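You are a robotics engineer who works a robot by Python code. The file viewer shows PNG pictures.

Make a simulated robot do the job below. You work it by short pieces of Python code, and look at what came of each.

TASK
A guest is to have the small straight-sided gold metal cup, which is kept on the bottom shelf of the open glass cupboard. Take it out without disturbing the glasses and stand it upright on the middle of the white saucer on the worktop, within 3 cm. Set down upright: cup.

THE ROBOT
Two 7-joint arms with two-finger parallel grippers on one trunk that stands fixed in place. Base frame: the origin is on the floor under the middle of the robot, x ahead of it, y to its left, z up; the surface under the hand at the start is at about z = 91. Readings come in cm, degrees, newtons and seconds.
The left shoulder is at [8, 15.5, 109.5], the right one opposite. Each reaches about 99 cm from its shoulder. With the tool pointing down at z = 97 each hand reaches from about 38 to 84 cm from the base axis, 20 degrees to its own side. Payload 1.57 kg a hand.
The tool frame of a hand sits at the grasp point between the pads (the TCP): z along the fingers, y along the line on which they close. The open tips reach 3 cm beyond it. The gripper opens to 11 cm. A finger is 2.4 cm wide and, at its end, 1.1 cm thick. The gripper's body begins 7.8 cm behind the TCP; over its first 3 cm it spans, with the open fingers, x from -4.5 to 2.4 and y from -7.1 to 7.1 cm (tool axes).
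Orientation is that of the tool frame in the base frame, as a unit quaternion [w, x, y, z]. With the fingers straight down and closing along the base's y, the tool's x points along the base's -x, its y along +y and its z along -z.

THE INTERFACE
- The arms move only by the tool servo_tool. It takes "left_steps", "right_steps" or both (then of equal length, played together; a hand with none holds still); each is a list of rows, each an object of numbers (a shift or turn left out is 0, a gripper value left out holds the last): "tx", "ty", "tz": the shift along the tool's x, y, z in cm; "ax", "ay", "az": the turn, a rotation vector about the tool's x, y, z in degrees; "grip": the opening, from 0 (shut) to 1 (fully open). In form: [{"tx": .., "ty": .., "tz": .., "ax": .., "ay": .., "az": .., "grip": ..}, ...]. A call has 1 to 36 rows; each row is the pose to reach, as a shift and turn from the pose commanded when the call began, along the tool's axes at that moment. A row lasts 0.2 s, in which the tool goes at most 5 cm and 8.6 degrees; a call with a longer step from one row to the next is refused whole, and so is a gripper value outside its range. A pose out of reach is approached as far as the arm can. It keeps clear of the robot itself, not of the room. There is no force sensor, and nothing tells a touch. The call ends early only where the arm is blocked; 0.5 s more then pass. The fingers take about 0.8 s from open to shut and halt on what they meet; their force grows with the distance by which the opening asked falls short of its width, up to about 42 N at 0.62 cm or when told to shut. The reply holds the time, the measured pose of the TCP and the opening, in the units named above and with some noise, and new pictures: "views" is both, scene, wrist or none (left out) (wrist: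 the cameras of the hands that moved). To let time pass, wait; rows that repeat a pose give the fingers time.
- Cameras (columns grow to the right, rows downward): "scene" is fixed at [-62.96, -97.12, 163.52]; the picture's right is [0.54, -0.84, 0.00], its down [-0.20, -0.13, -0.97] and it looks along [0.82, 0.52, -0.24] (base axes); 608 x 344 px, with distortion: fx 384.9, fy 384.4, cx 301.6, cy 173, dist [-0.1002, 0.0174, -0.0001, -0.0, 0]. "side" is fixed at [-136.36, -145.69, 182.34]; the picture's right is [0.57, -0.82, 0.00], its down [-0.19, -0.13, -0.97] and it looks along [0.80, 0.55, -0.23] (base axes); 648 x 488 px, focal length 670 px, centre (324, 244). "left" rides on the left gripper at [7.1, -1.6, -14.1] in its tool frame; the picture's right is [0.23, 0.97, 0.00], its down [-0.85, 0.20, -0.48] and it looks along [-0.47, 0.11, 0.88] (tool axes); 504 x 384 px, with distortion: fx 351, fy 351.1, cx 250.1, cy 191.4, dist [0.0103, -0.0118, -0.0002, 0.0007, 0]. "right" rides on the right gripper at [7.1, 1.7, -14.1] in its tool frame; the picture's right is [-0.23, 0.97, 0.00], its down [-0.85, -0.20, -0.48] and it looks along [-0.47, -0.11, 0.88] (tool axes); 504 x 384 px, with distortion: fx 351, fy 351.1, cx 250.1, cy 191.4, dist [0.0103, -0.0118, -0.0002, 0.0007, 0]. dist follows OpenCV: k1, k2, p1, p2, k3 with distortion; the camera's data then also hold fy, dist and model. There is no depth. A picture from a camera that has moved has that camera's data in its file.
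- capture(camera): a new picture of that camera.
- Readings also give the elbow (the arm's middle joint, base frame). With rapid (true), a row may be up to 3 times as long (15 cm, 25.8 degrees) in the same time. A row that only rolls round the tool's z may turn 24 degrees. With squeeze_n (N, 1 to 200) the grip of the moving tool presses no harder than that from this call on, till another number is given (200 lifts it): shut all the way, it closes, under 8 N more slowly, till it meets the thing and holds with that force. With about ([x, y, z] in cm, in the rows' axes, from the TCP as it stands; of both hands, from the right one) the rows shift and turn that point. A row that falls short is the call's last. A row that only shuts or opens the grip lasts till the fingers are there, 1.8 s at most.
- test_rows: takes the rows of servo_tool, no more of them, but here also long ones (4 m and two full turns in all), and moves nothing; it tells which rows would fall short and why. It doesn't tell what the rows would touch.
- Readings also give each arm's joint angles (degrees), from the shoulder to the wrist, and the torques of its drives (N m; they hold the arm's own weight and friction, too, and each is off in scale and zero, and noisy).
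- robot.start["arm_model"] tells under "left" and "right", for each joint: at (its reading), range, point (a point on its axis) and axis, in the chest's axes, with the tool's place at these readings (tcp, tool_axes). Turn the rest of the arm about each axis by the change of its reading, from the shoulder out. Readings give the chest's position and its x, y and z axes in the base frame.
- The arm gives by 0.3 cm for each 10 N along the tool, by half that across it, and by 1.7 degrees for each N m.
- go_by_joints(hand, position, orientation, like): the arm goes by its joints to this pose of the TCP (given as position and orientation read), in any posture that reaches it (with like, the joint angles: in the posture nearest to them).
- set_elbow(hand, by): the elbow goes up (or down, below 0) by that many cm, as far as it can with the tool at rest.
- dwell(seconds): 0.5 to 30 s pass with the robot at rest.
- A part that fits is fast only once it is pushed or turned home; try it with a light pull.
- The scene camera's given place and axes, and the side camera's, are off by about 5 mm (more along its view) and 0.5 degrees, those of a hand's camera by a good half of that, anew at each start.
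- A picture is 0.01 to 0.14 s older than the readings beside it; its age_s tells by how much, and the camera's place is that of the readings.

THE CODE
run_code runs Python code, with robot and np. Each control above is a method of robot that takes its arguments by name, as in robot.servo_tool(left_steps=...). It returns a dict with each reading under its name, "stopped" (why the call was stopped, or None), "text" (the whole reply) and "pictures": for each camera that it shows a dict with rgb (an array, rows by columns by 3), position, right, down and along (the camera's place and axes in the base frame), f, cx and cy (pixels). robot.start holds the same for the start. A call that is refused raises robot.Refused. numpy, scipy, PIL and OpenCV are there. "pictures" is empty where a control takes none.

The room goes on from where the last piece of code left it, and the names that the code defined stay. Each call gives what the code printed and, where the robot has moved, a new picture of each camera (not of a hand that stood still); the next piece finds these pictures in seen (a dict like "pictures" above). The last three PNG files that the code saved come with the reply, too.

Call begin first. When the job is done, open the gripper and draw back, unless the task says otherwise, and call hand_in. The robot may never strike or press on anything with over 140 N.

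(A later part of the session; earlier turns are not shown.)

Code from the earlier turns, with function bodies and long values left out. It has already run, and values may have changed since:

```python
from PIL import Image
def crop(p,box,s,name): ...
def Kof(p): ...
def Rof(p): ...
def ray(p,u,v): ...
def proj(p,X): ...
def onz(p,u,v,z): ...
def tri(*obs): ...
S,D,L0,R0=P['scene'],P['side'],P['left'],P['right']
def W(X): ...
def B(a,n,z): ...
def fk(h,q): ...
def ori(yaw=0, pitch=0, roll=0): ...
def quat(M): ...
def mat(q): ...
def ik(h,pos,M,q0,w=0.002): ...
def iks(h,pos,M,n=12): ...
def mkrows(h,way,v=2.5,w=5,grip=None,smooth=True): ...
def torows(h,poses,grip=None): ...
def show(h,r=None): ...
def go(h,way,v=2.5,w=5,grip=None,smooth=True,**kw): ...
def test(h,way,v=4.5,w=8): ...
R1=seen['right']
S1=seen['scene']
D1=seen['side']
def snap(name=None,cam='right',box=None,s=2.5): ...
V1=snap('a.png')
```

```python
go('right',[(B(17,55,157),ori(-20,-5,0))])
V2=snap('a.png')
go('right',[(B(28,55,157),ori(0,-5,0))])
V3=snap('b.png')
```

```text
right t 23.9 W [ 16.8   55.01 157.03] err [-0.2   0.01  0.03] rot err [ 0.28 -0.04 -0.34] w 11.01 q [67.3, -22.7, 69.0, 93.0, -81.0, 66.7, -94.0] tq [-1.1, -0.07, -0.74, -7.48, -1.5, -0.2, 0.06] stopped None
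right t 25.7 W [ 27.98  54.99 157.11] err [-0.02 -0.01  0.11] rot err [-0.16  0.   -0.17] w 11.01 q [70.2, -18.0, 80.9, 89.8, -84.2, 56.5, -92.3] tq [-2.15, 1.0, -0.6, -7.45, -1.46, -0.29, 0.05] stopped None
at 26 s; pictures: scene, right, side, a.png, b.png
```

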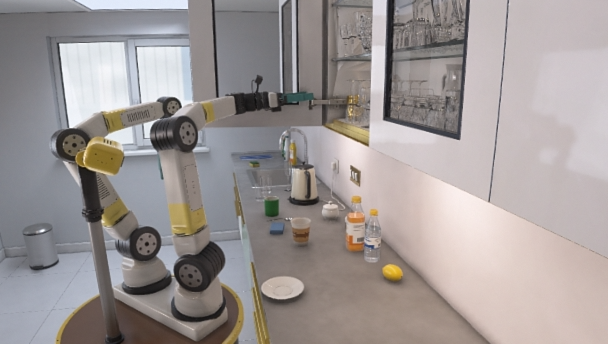

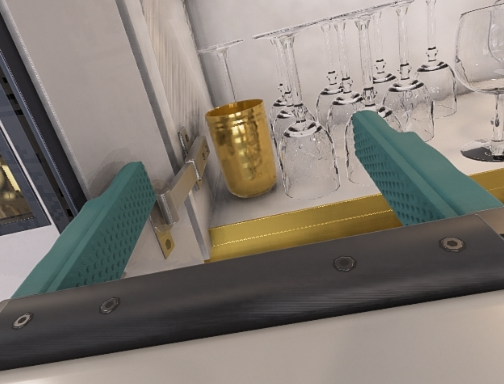

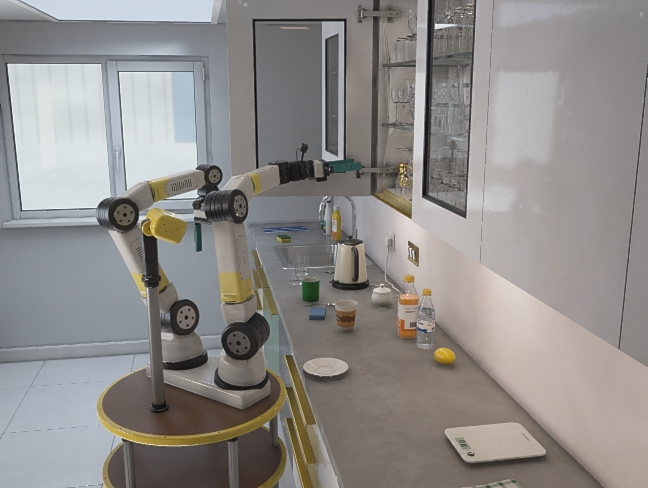

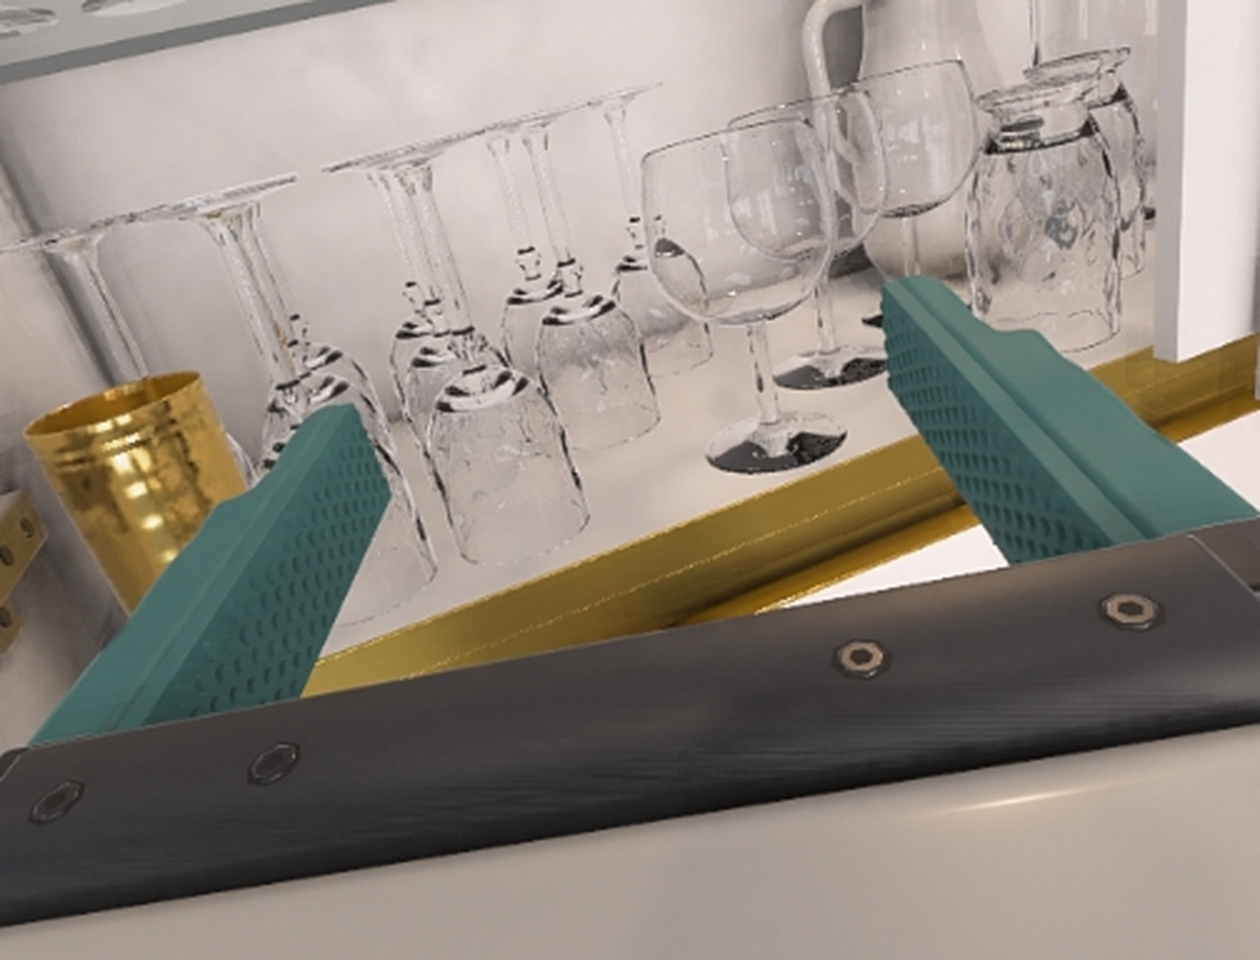

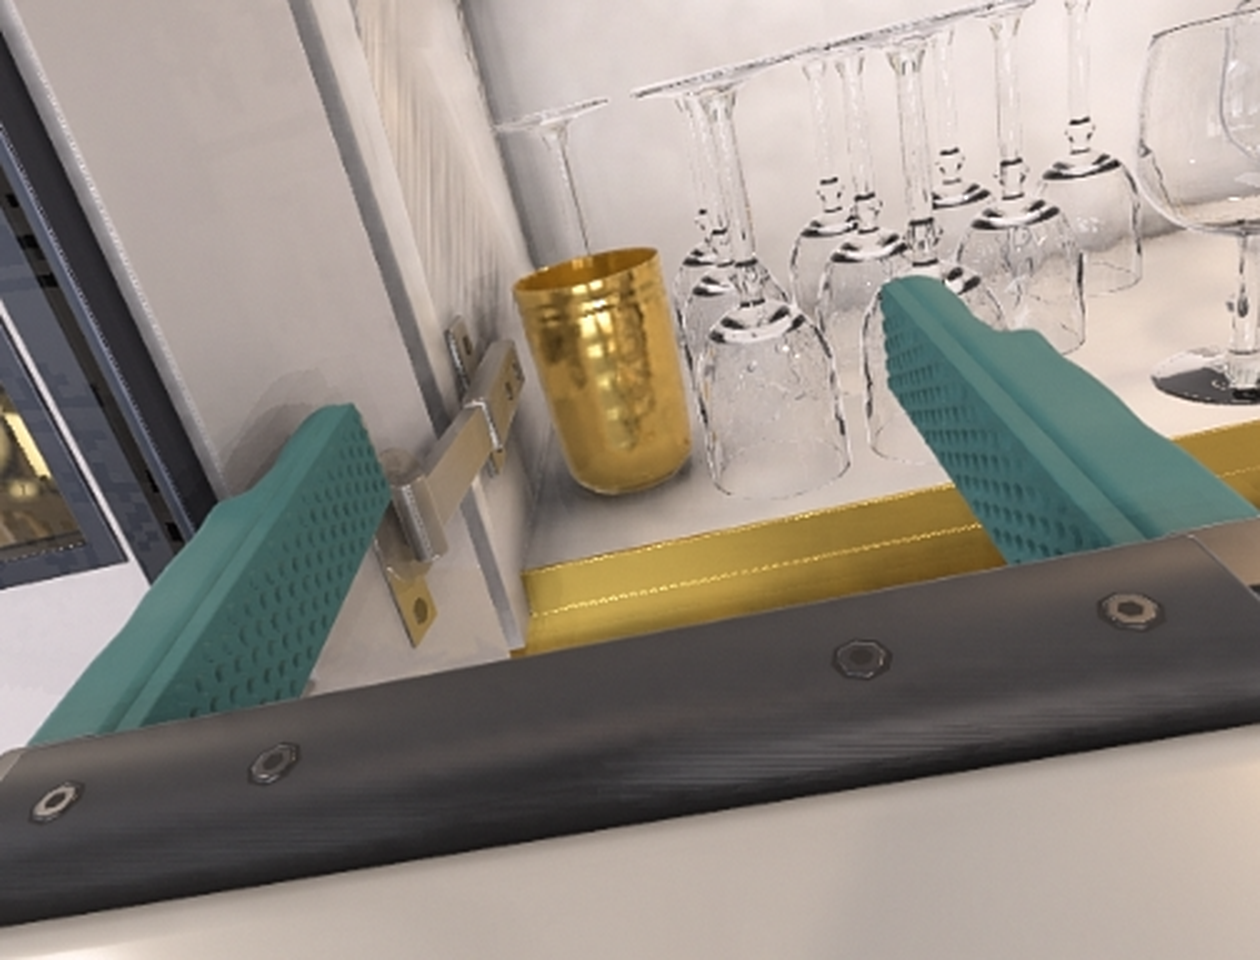

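```python
def T(nm,*obs,s=2.5):
    X,e=tri(*[(p,(u+0.5)/s-0.5,(v+0.5)/s-0.5) for p,u,v in obs]);print(nm,W(X),e);return X
T('hinge plate screw low',(V1,137,605),(V3,420,609))
T('hinge screw1',(V1,277,387),(V3,509,389))
T('hinge screw2',(V1,297,365),(V3,517,370),(V2,29,527))
T('wall screw top',(V1,233,347),(V3,464,345))
T('rim L',(V1,301,283),(V3,514,291),(V2,25,433))
T('rim R',(V1,439,242),(V3,658,251),(V2,200,374))
T('glass1 knob',(V1,510,275),(V3,747,275),(V2,283,375))
T('glass1 top',(V1,458,100),(V3,717,88),(V2,222,205))
T('glass2 top',(V1,632,55),(V3,908,45),(V2,415,165))
T('glass behind top',(V1,355,115),(V3,553,128),(V2,83,240))
T('wine foot',(V1,1075,262),(V2,770,422),(V3,1248,350))
crop(V1,(0,20,280,280),5,'a.png');crop(V3,(100,20,380,280),5,'b.png')
```

```text
hinge plate screw low [ 34.93  59.99 152.28] [0.02 0.02]
hinge screw1 [ 33.27  70.32 154.66] [0.03 0.03]
hinge screw2 [ 33.32  72.91 154.54] [0.06 0.1  0.13]
wall screw top [ 34.51  70.87 156.43] [0.05 0.05]
rim L [ 33.22  76.21 157.  ] [0.07 0.04 0.11]
rim R [ 27.16  77.32 157.11] [0.08 0.01 0.09]
glass1 knob [ 23.95  73.61 156.3 ] [0.3  0.2  0.48]
glass1 top [ 23.88  73.95 162.63] [0.09 0.05 0.12]
glass2 top [ 17.33  73.9  162.5 ] [0.11 0.01 0.12]
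glass behind top [ 30.8   84.3  162.56] [0.15 0.08 0.22]
wine foot [  1.33  79.99 147.19] [2.89 1.96 1.  ]
at 26 s; pictures: a.png, b.png
```

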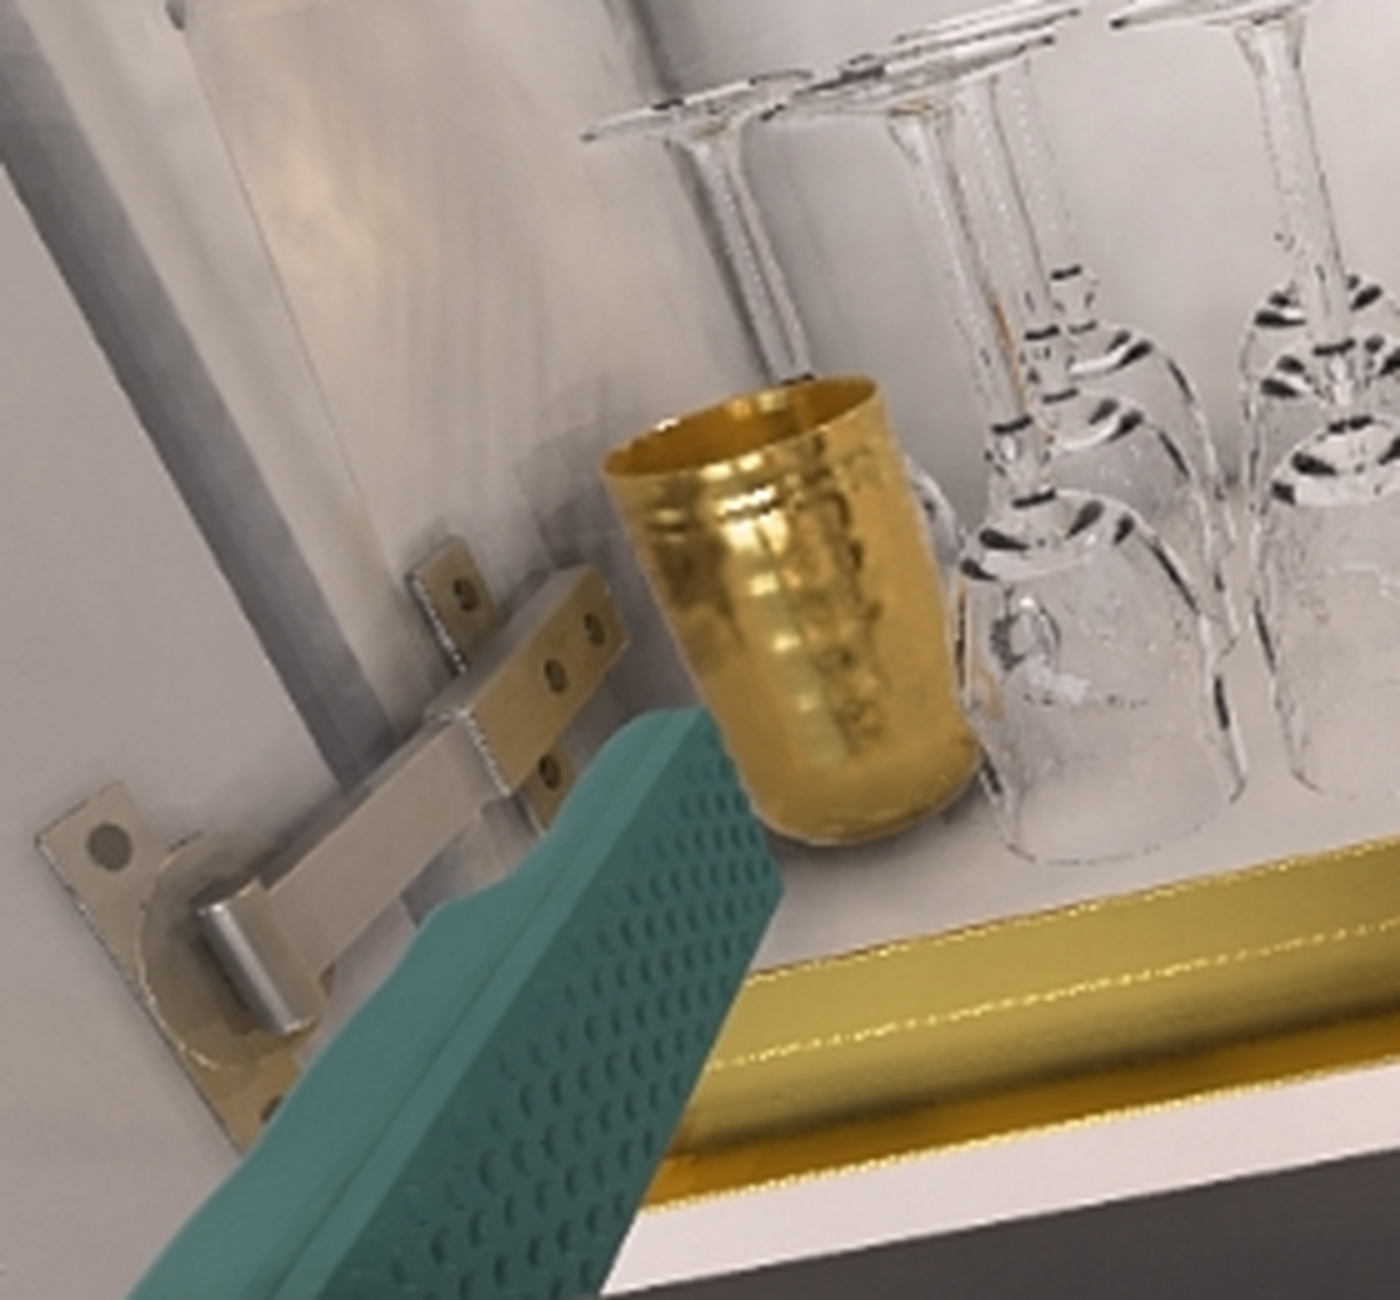

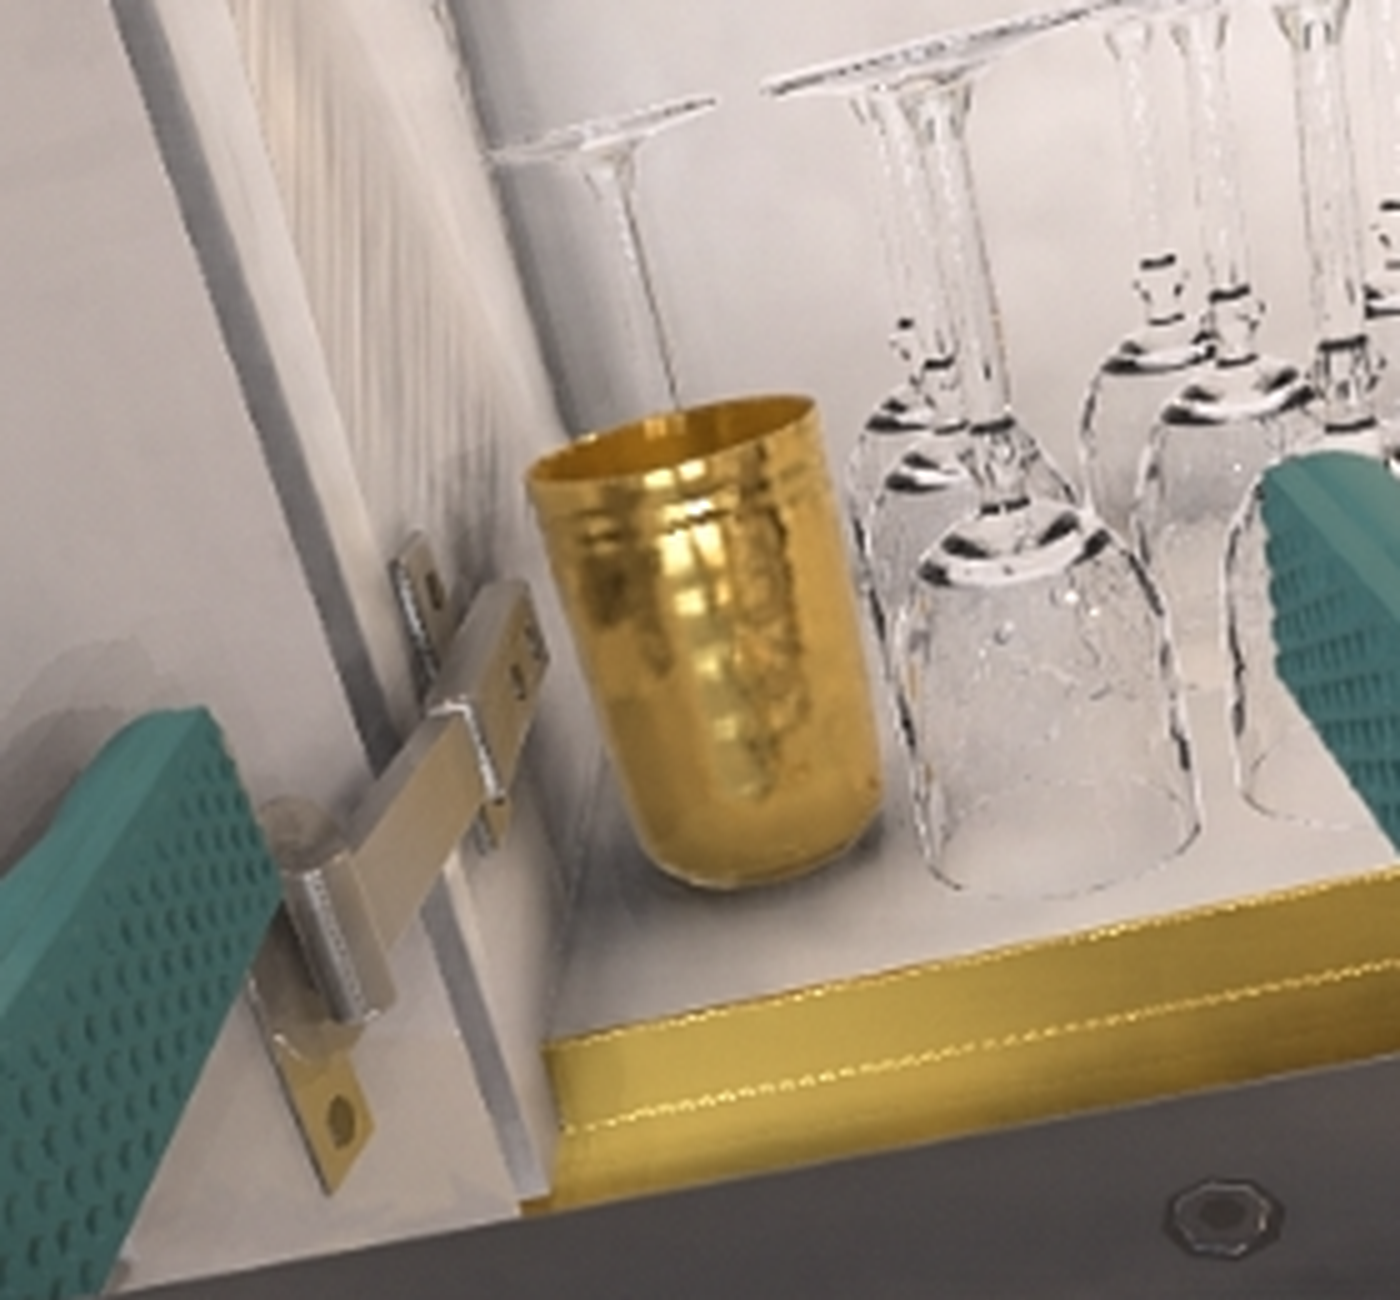

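```python
go('right',[(B(23,55,159),ori(0,0,0))])
go('right',[(None,None)],grip=0.66)
V4=snap('a.png')
go('right',[(None,None)],grip=0.0)
V5=snap('b.png')
crop(robot.capture(camera='side')['pictures']['side'],(260,120,420,220),7,'c.png')
```

```text
right t 27.0 W [ 23.15  55.08 159.02] err [0.15 0.08 0.02] rot err [ 0.31 -0.04 -0.11] w 11.01 q [53.6, -17.4, 62.3, 88.1, -75.7, 55.2, -103.7] tq [-0.69, -1.54, 0.35, -7.95, -1.3, -0.34, -0.01] stopped None
right t 27.7 W [ 23.11  55.03 159.07] err [0.11 0.03 0.07] rot err [ 0.16 -0.04 -0.11] w 7.29 q [53.4, -17.5, 62.1, 88.1, -75.5, 55.2, -103.9] tq [-0.79, -1.84, 0.51, -7.76, -1.36, -0.41, 0.03] stopped None
right t 29.1 W [ 23.08  55.05 159.11] err [0.08 0.05 0.11] rot err [ 0.23 -0.01 -0.18] w 0.0 q [53.4, -17.5, 62.1, 88.2, -75.6, 55.2, -104.0] tq [-1.12, -1.97, 0.11, -7.78, -1.35, -0.39, 0.02] stopped None
at 29 s; pictures: scene, right, side, a.png, b.png, c.png
```

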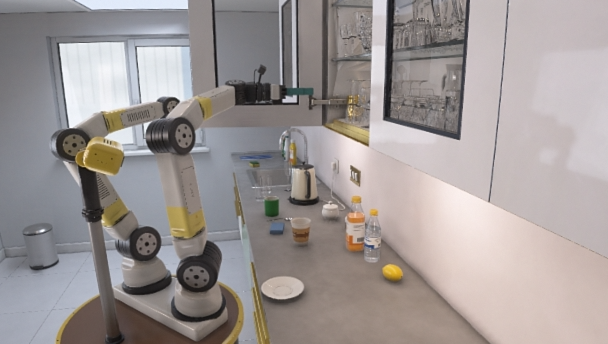

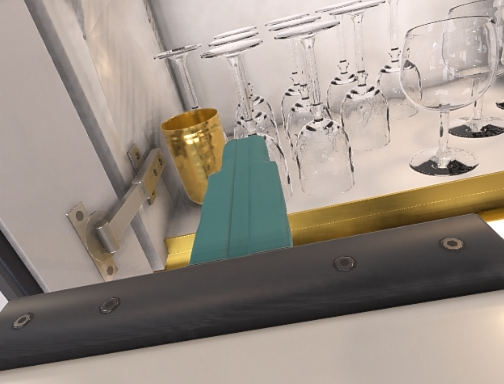

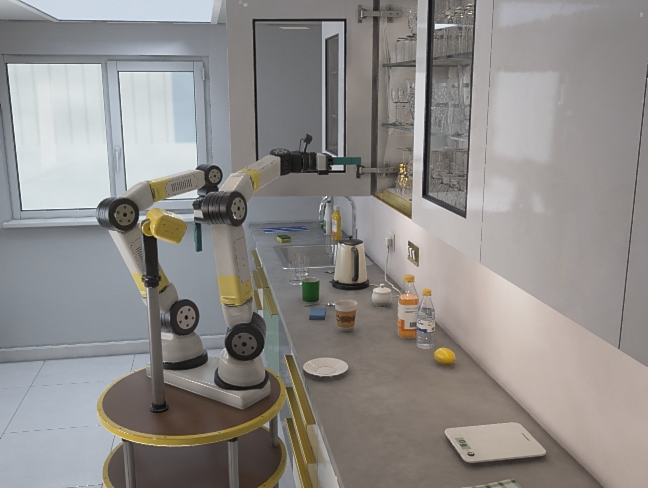

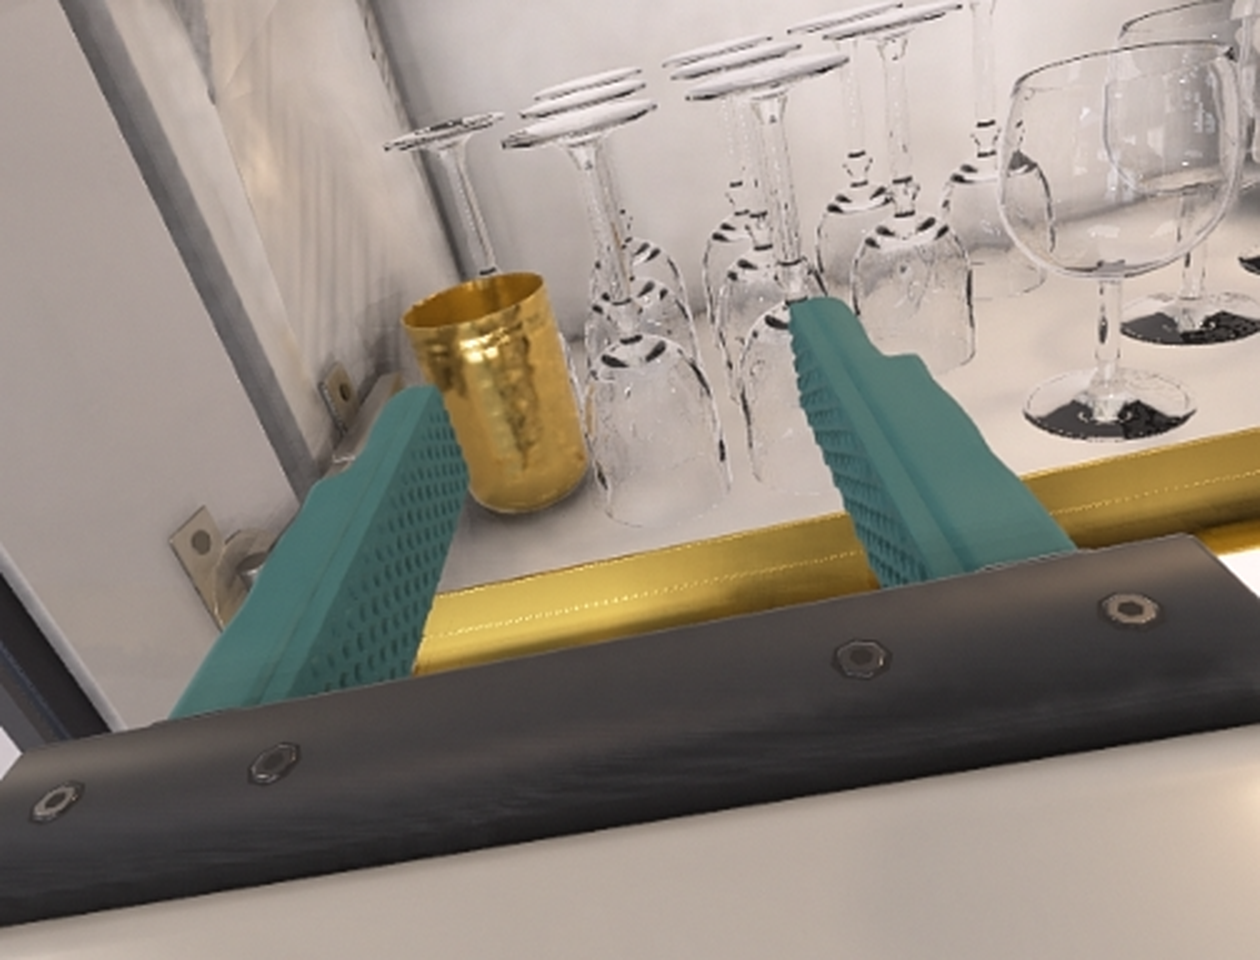

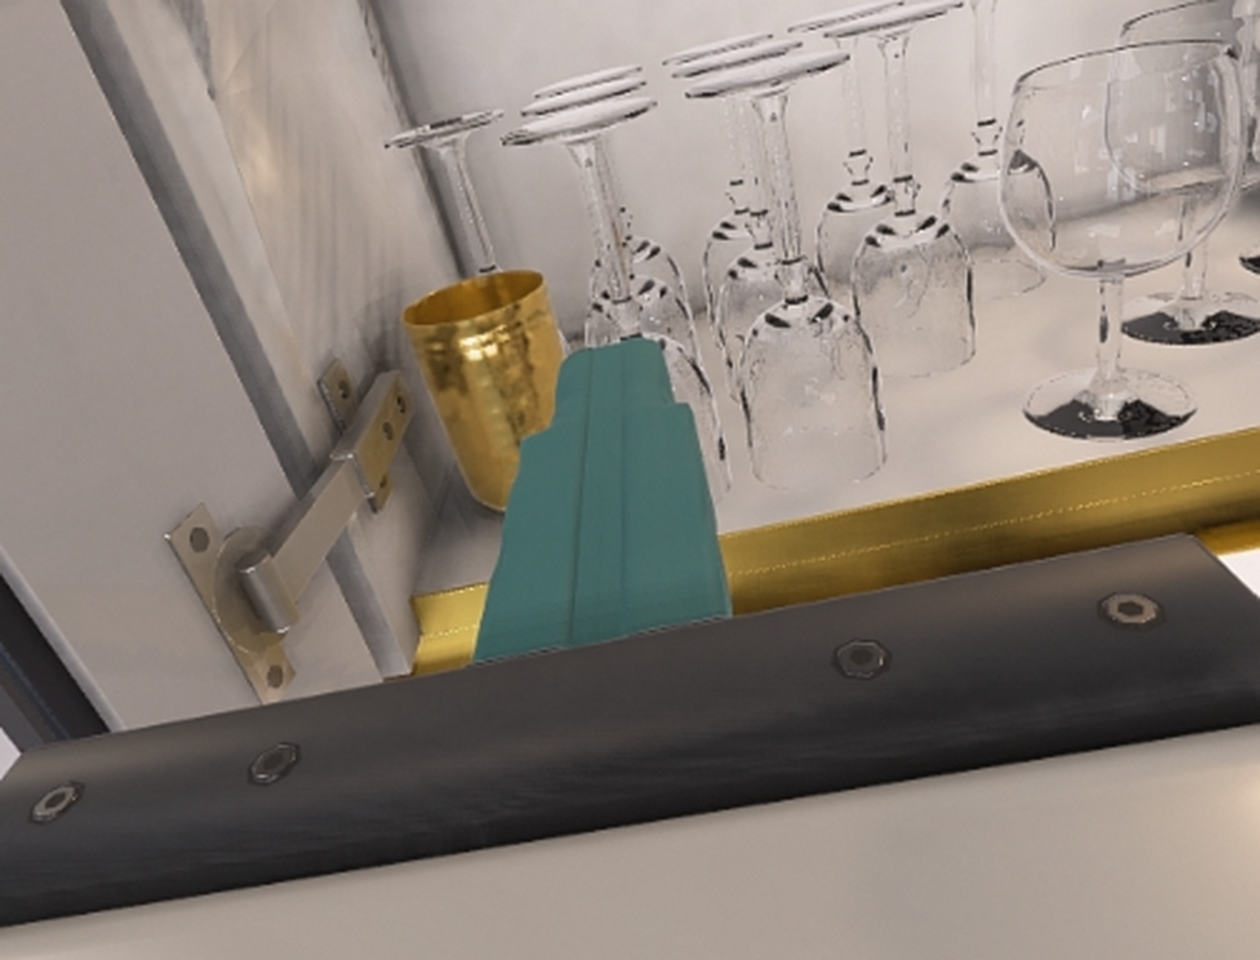

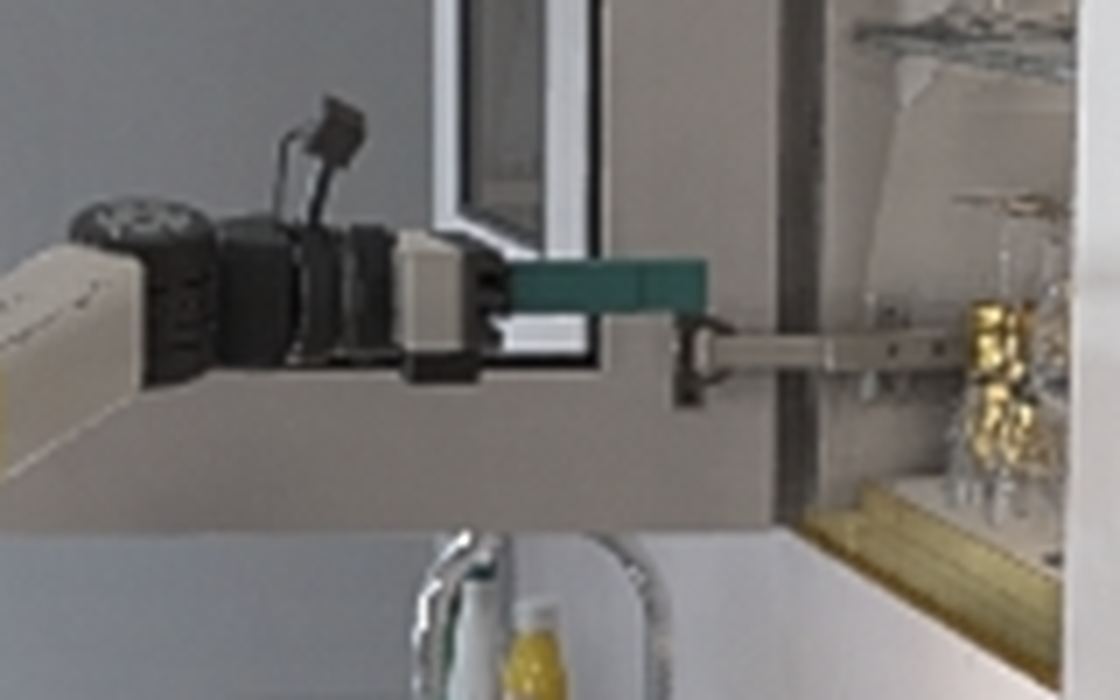

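```python
Mt=mat(robot.start['right_orientation']);pt=np.array(robot.start['right_position'])
CT=dict(R0);CT['position']=Mt.T@(R0['position']-pt)
for k in('right','down','along'): CT[k]=Mt.T@R0[k]
print({k:CT[k] for k in('position','right','down','along')})
def px(u,v,s=2.5,o=(0,0)): return o[0]+(u+.5)/s-.5,o[1]+(v+.5)/s-.5
def onplane(p,uv,ax,val):
    o,r=ray(p,*uv);return o+r*(val-o[ax])/r[ax]
for nm,uv in [('railL',(22,752)),('railR',(1195,535))]:
    print(nm,[onplane(CT,px(*uv),2,z) for z in(-7.8,-8.5)],[onplane(CT,px(*uv),0,z) for z in(2.4,2)])
for nm,uv in [('tipL in 7.29',(436,386)),('tipR in 7.29',(790,302)),('tipL out',(398,395)),('tipR out',(838,298)),('tipL in 11',(354,404)),('tipR in 11',(882,283)),('closed mid',(612,343)),('closed L',(566,355)),('closed R',(659,340)),('step L',(523,437)),('step R',(690,405)),('step inL',(553,428)),('step inR',(674,402)),('L2',(492,585)),('R2',(716,530)),('L3',(474,662)),('R3',(733,617))]:
    print(nm,onplane(CT,px(*uv),0,1.2))
T('hinge plate screw low',(V5,275,677),(V3,420,609))
T('hinge plate screw up',(V5,199,539),(V1,55,473))
T('hinge screw1',(V1,277,387),(V3,509,389),(V5,388,431))
T('hinge screw2',(V1,297,365),(V3,517,370),(V2,29,527),(V5,401,404))
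T('door bottom corner',(V5,385,678),(V3,511,657))
T('gold strip back corner',(V5,413,597),(V3,521,574))
crop(V5,(0,20,300,300),4.5,'a.png')
```

```text
{'position': array([  7.11,   1.49, -14.25]), 'right': array([-0.23,  0.97, -0.  ]), 'down': array([-0.85, -0.2 , -0.48]), 'along': array([-0.47, -0.11,  0.88])}
railL [array([ 2.02, -5.91, -7.8 ]), array([ 2.57, -5.1 , -8.5 ])] [array([ 2.4 , -5.35, -8.28]), array([ 2.  , -5.93, -7.78])]
railR [array([ 2.02,  5.38, -7.8 ]), array([ 2.57,  4.96, -8.5 ])] [array([ 2.4 ,  5.09, -8.28]), array([ 2.  ,  5.4 , -7.77])]
tipL in 7.29 [ 1.2  -3.85  2.53]
tipR in 7.29 [1.2  3.53 2.84]
tipL out [ 1.2  -4.67  2.49]
tipR out [1.2  4.4  2.46]
tipL in 11 [ 1.2  -5.64  2.54]
tipR in 11 [1.2  5.33 2.75]
closed mid [ 1.2  -0.13  2.77]
closed L [ 1.2  -1.09  2.66]
closed R [1.2  0.83 2.33]
step L [ 1.2  -1.63 -0.91]
step R [ 1.2   1.23 -1.05]
step inL [ 1.2  -1.11 -0.81]
step inR [ 1.2   0.98 -0.8 ]
L2 [ 1.2  -1.59 -5.19]
R2 [ 1.2   1.3  -4.94]
L3 [ 1.2  -1.59 -6.65]
R3 [ 1.2   1.32 -6.71]
hinge plate screw low [ 34.92  60.07 152.14] [0.09 0.09]
hinge plate screw up [ 34.52  59.51 157.06] [0.02 0.02]
hinge screw1 [ 33.18  70.14 154.68] [0.01 0.09 0.1 ]
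hinge screw2 [ 33.29  72.81 154.56] [0.05 0.11 0.12 0.04]
door bottom corner [ 34.94  65.76 146.7 ] [0.15 0.15]
gold strip back corner [ 34.89  70.34 147.19] [0.07 0.07]
at 29 s; pictures: a.png
```

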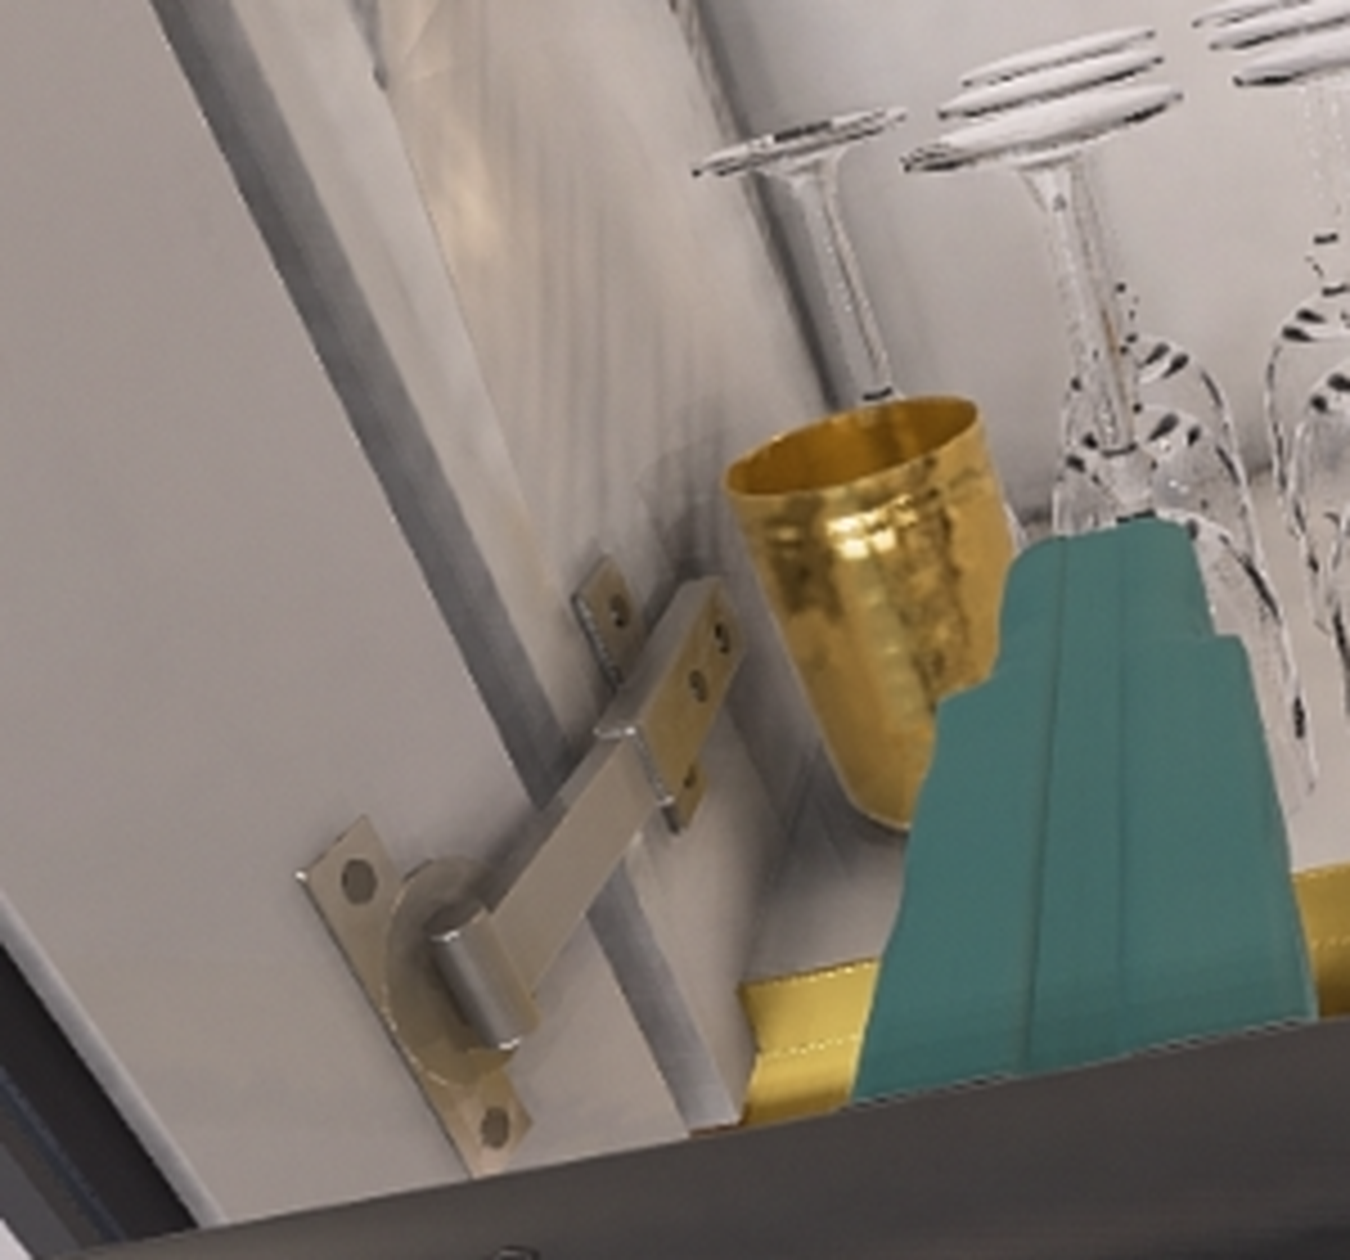

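```python
S2=robot.capture(camera='side')['pictures']['side']
a=np.hstack([D['rgb'][0:120,215:360],S2['rgb'][0:120,215:360],np.clip(np.abs(D['rgb'][0:120,215:360].astype(int)-S2['rgb'][0:120,215:360])*4,0,255).astype(np.uint8)])
Image.fromarray(a).resize((a.shape[1]*3,a.shape[0]*3),Image.LANCZOS).save('c.png')
for i in range(5):
    r=robot.capture(camera='right');p=r['pictures']['right']
    print(W(p['position']),np.array(p['along'])*100,r.get('right_position'),r.get('right_orientation'))
print(r['text'])
go('right',[(None,None)],grip=1)
go('right',[(B(24,58,160),ori(8,-22,0))])
V6=snap('a.png')
go('right',[(B(24,62,161),ori(12,15,0))])
V7=snap('b.png')
```

```text
[ 21.41  41.04 166.26] [ 68.76 -55.42 -46.91] None None
[ 21.41  41.04 166.26] [ 68.76 -55.42 -46.91] None None
[ 21.41  41.04 166.26] [ 68.76 -55.42 -46.91] None None
[ 21.41  41.04 166.26] [ 68.76 -55.42 -46.91] None None
[ 21.41  41.04 166.26] [ 68.76 -55.42 -46.91] None None
taken
right t 30.4 W [ 23.1   55.04 159.1 ] err [0.1  0.04 0.1 ] rot err [ 0.23 -0.07 -0.03] w 11.0 q [53.4, -17.4, 62.3, 88.0, -75.5, 55.3, -103.9] tq [-1.79, -2.52, -0.22, -7.9, -1.27, -0.4, -0.03] stopped None
right t 32.4 W [ 24.07  58.09 159.93] err [ 0.07  0.09 -0.07] rot err [-0.   -0.24 -0.36] w 11.0 q [59.3, -20.5, 57.9, 102.6, -118.9, 41.5, -59.7] tq [-1.83, -1.93, -0.43, -8.2, -1.01, 0.34, 0.03] stopped None
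right t 35.2 W [ 23.95  61.94 161.03] err [-0.05 -0.06  0.03] rot err [ 0.06 -0.17 -0.14] w 11.0 q [45.4, 0.4, 62.8, 65.2, -63.1, 62.0, -132.6] tq [-1.46, -9.12, 2.54, -6.28, -1.18, -0.87, 0.09] stopped None
at 35 s; pictures: scene, right, side, c.png, a.png, b.png
```

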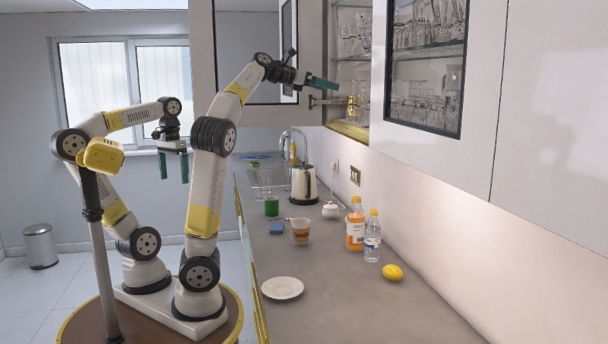

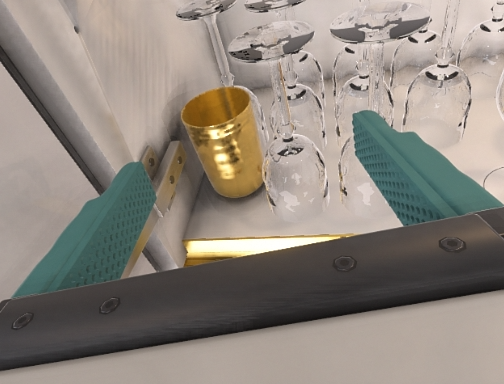

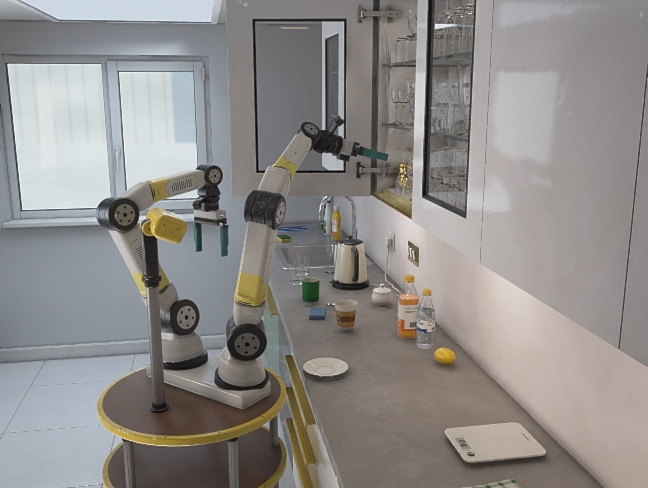

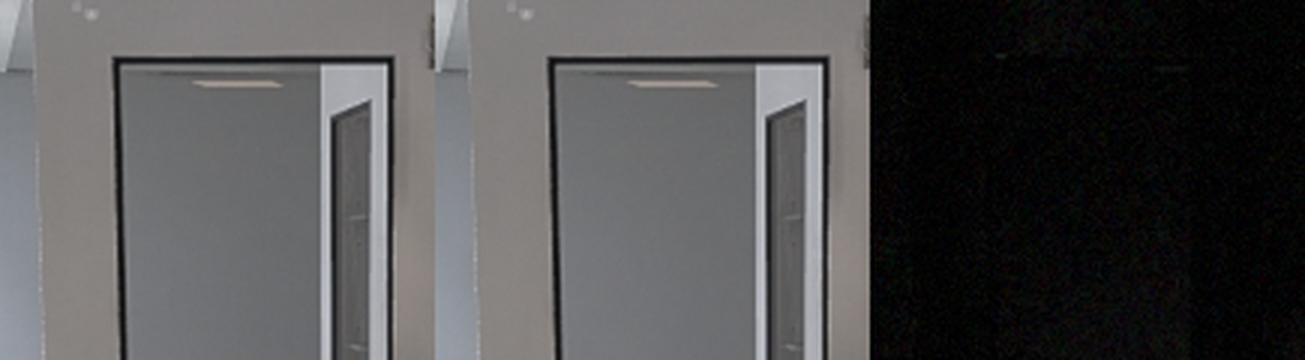

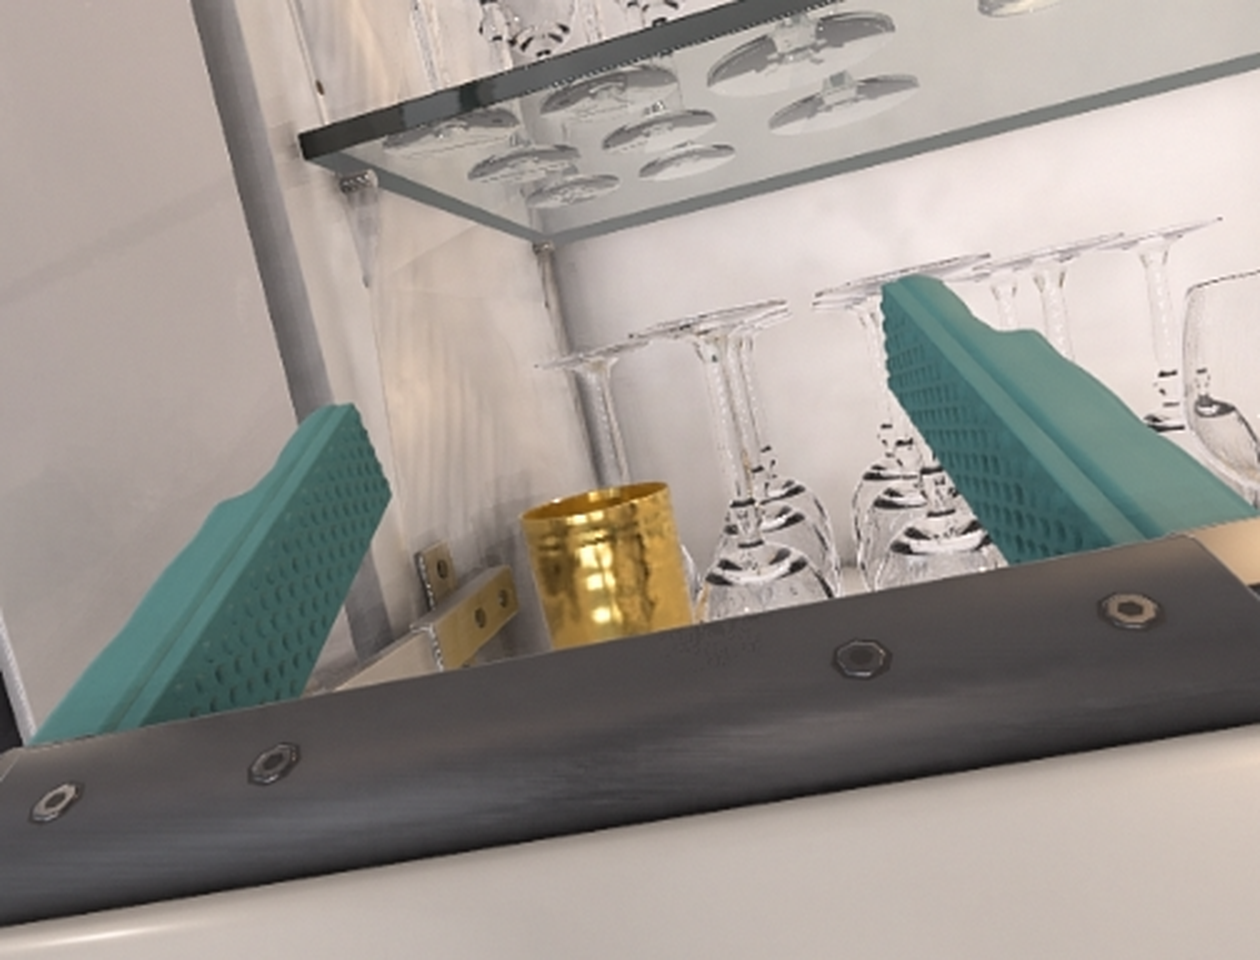

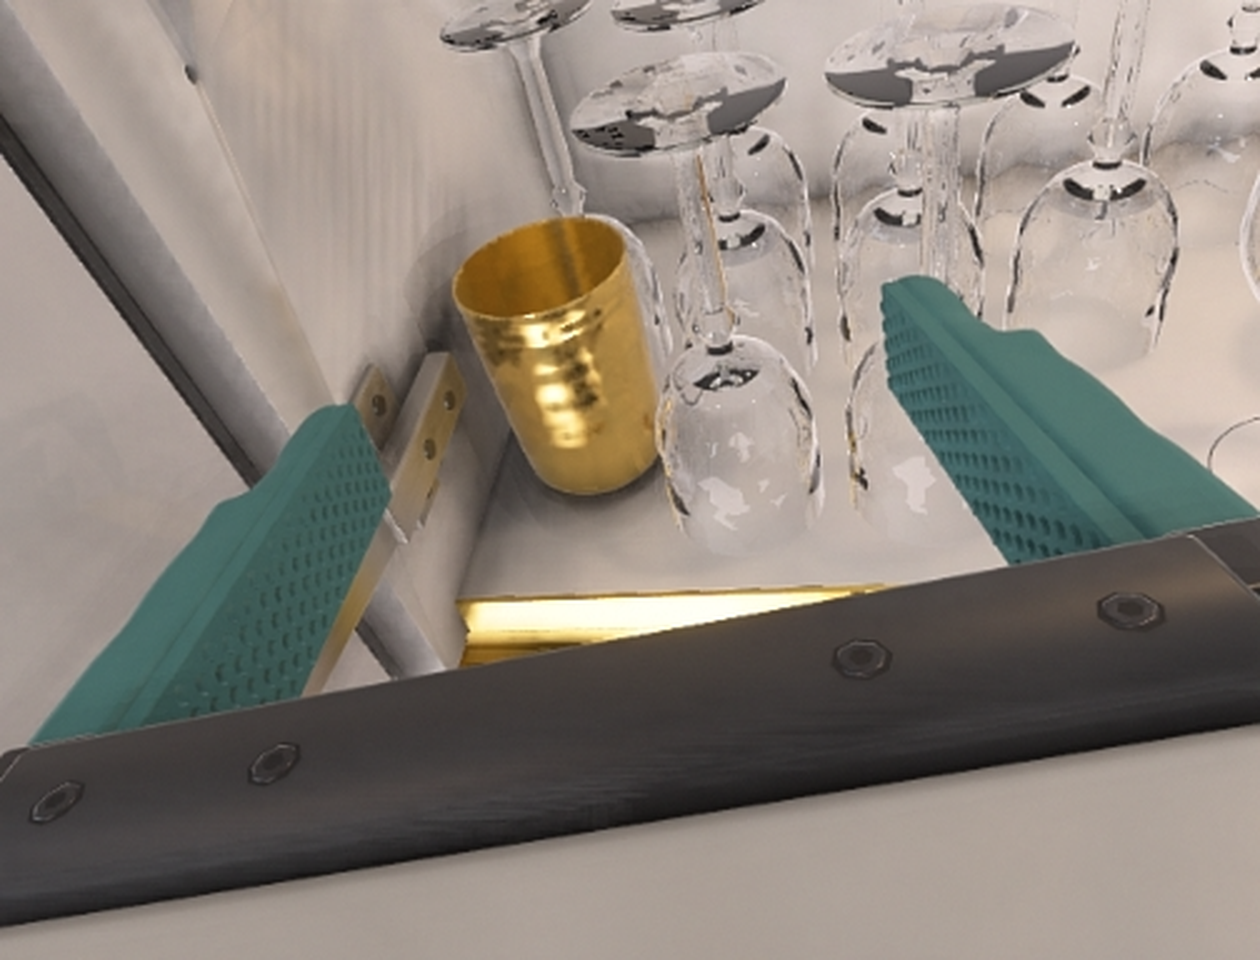

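```python
go('right',[(B(22,59,159),ori(15,3,40))])
V8=snap('a.png')
go('right',[(B(22,59,159),ori(15,3,-40))])
V9=snap('b.png')
go('right',[(B(22,60,158),ori(8,5,0))])
go('right',[(None,None)],grip=0.64)
go('right',[(B(27.3,61,158.5),ori(8,5,0))])
V10=snap('c.png')
```

```text
right t 38.2 W [ 21.9   58.97 159.07] err [-0.1  -0.03  0.07] rot err [ 0.02 -0.25 -0.  ] w 11.0 q [55.1, -22.1, 46.0, 89.6, -45.9, 27.5, -89.3] tq [-1.5, -2.22, -0.4, -8.09, -0.71, -0.71, 0.01] stopped None
right t 43.3 W [ 21.97  58.97 159.09] err [-0.03 -0.03  0.09] rot err [-0.18 -0.12 -0.22] w 11.0 q [37.6, -16.6, 38.6, 89.6, -63.3, 35.1, -158.7] tq [-1.28, -4.51, 1.33, -8.36, -1.01, -0.58, 0.03] stopped None
right t 46.0 W [ 21.93  59.99 157.98] err [-0.07 -0.01 -0.02] rot err [-0.19  0.06 -0.32] w 11.0 q [50.0, -15.3, 51.1, 86.9, -64.8, 42.4, -115.5] tq [-1.18, -4.09, 1.11, -7.7, -1.12, -0.59, 0.03] stopped None
right t 46.8 W [ 21.92  59.94 158.03] err [-0.08 -0.06  0.03] rot err [ 0.1   0.13 -0.05] w 6.98 q [50.0, -15.4, 51.1, 86.8, -64.7, 42.4, -115.3] tq [-1.38, -4.17, 0.9, -8.16, -1.1, -0.54, 0.0] stopped None
right t 48.0 W [ 27.23  60.98 158.59] err [-0.07 -0.02  0.09] rot err [0.   0.03 0.  ] w 6.98 q [58.9, -0.6, 79.5, 78.8, -83.5, 59.6, -109.8] tq [-1.4, -7.04, 2.25, -7.13, -1.41, -0.54, 0.05] stopped None
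at 48 s; pictures: scene, right, side, a.png, b.png, c.png
```

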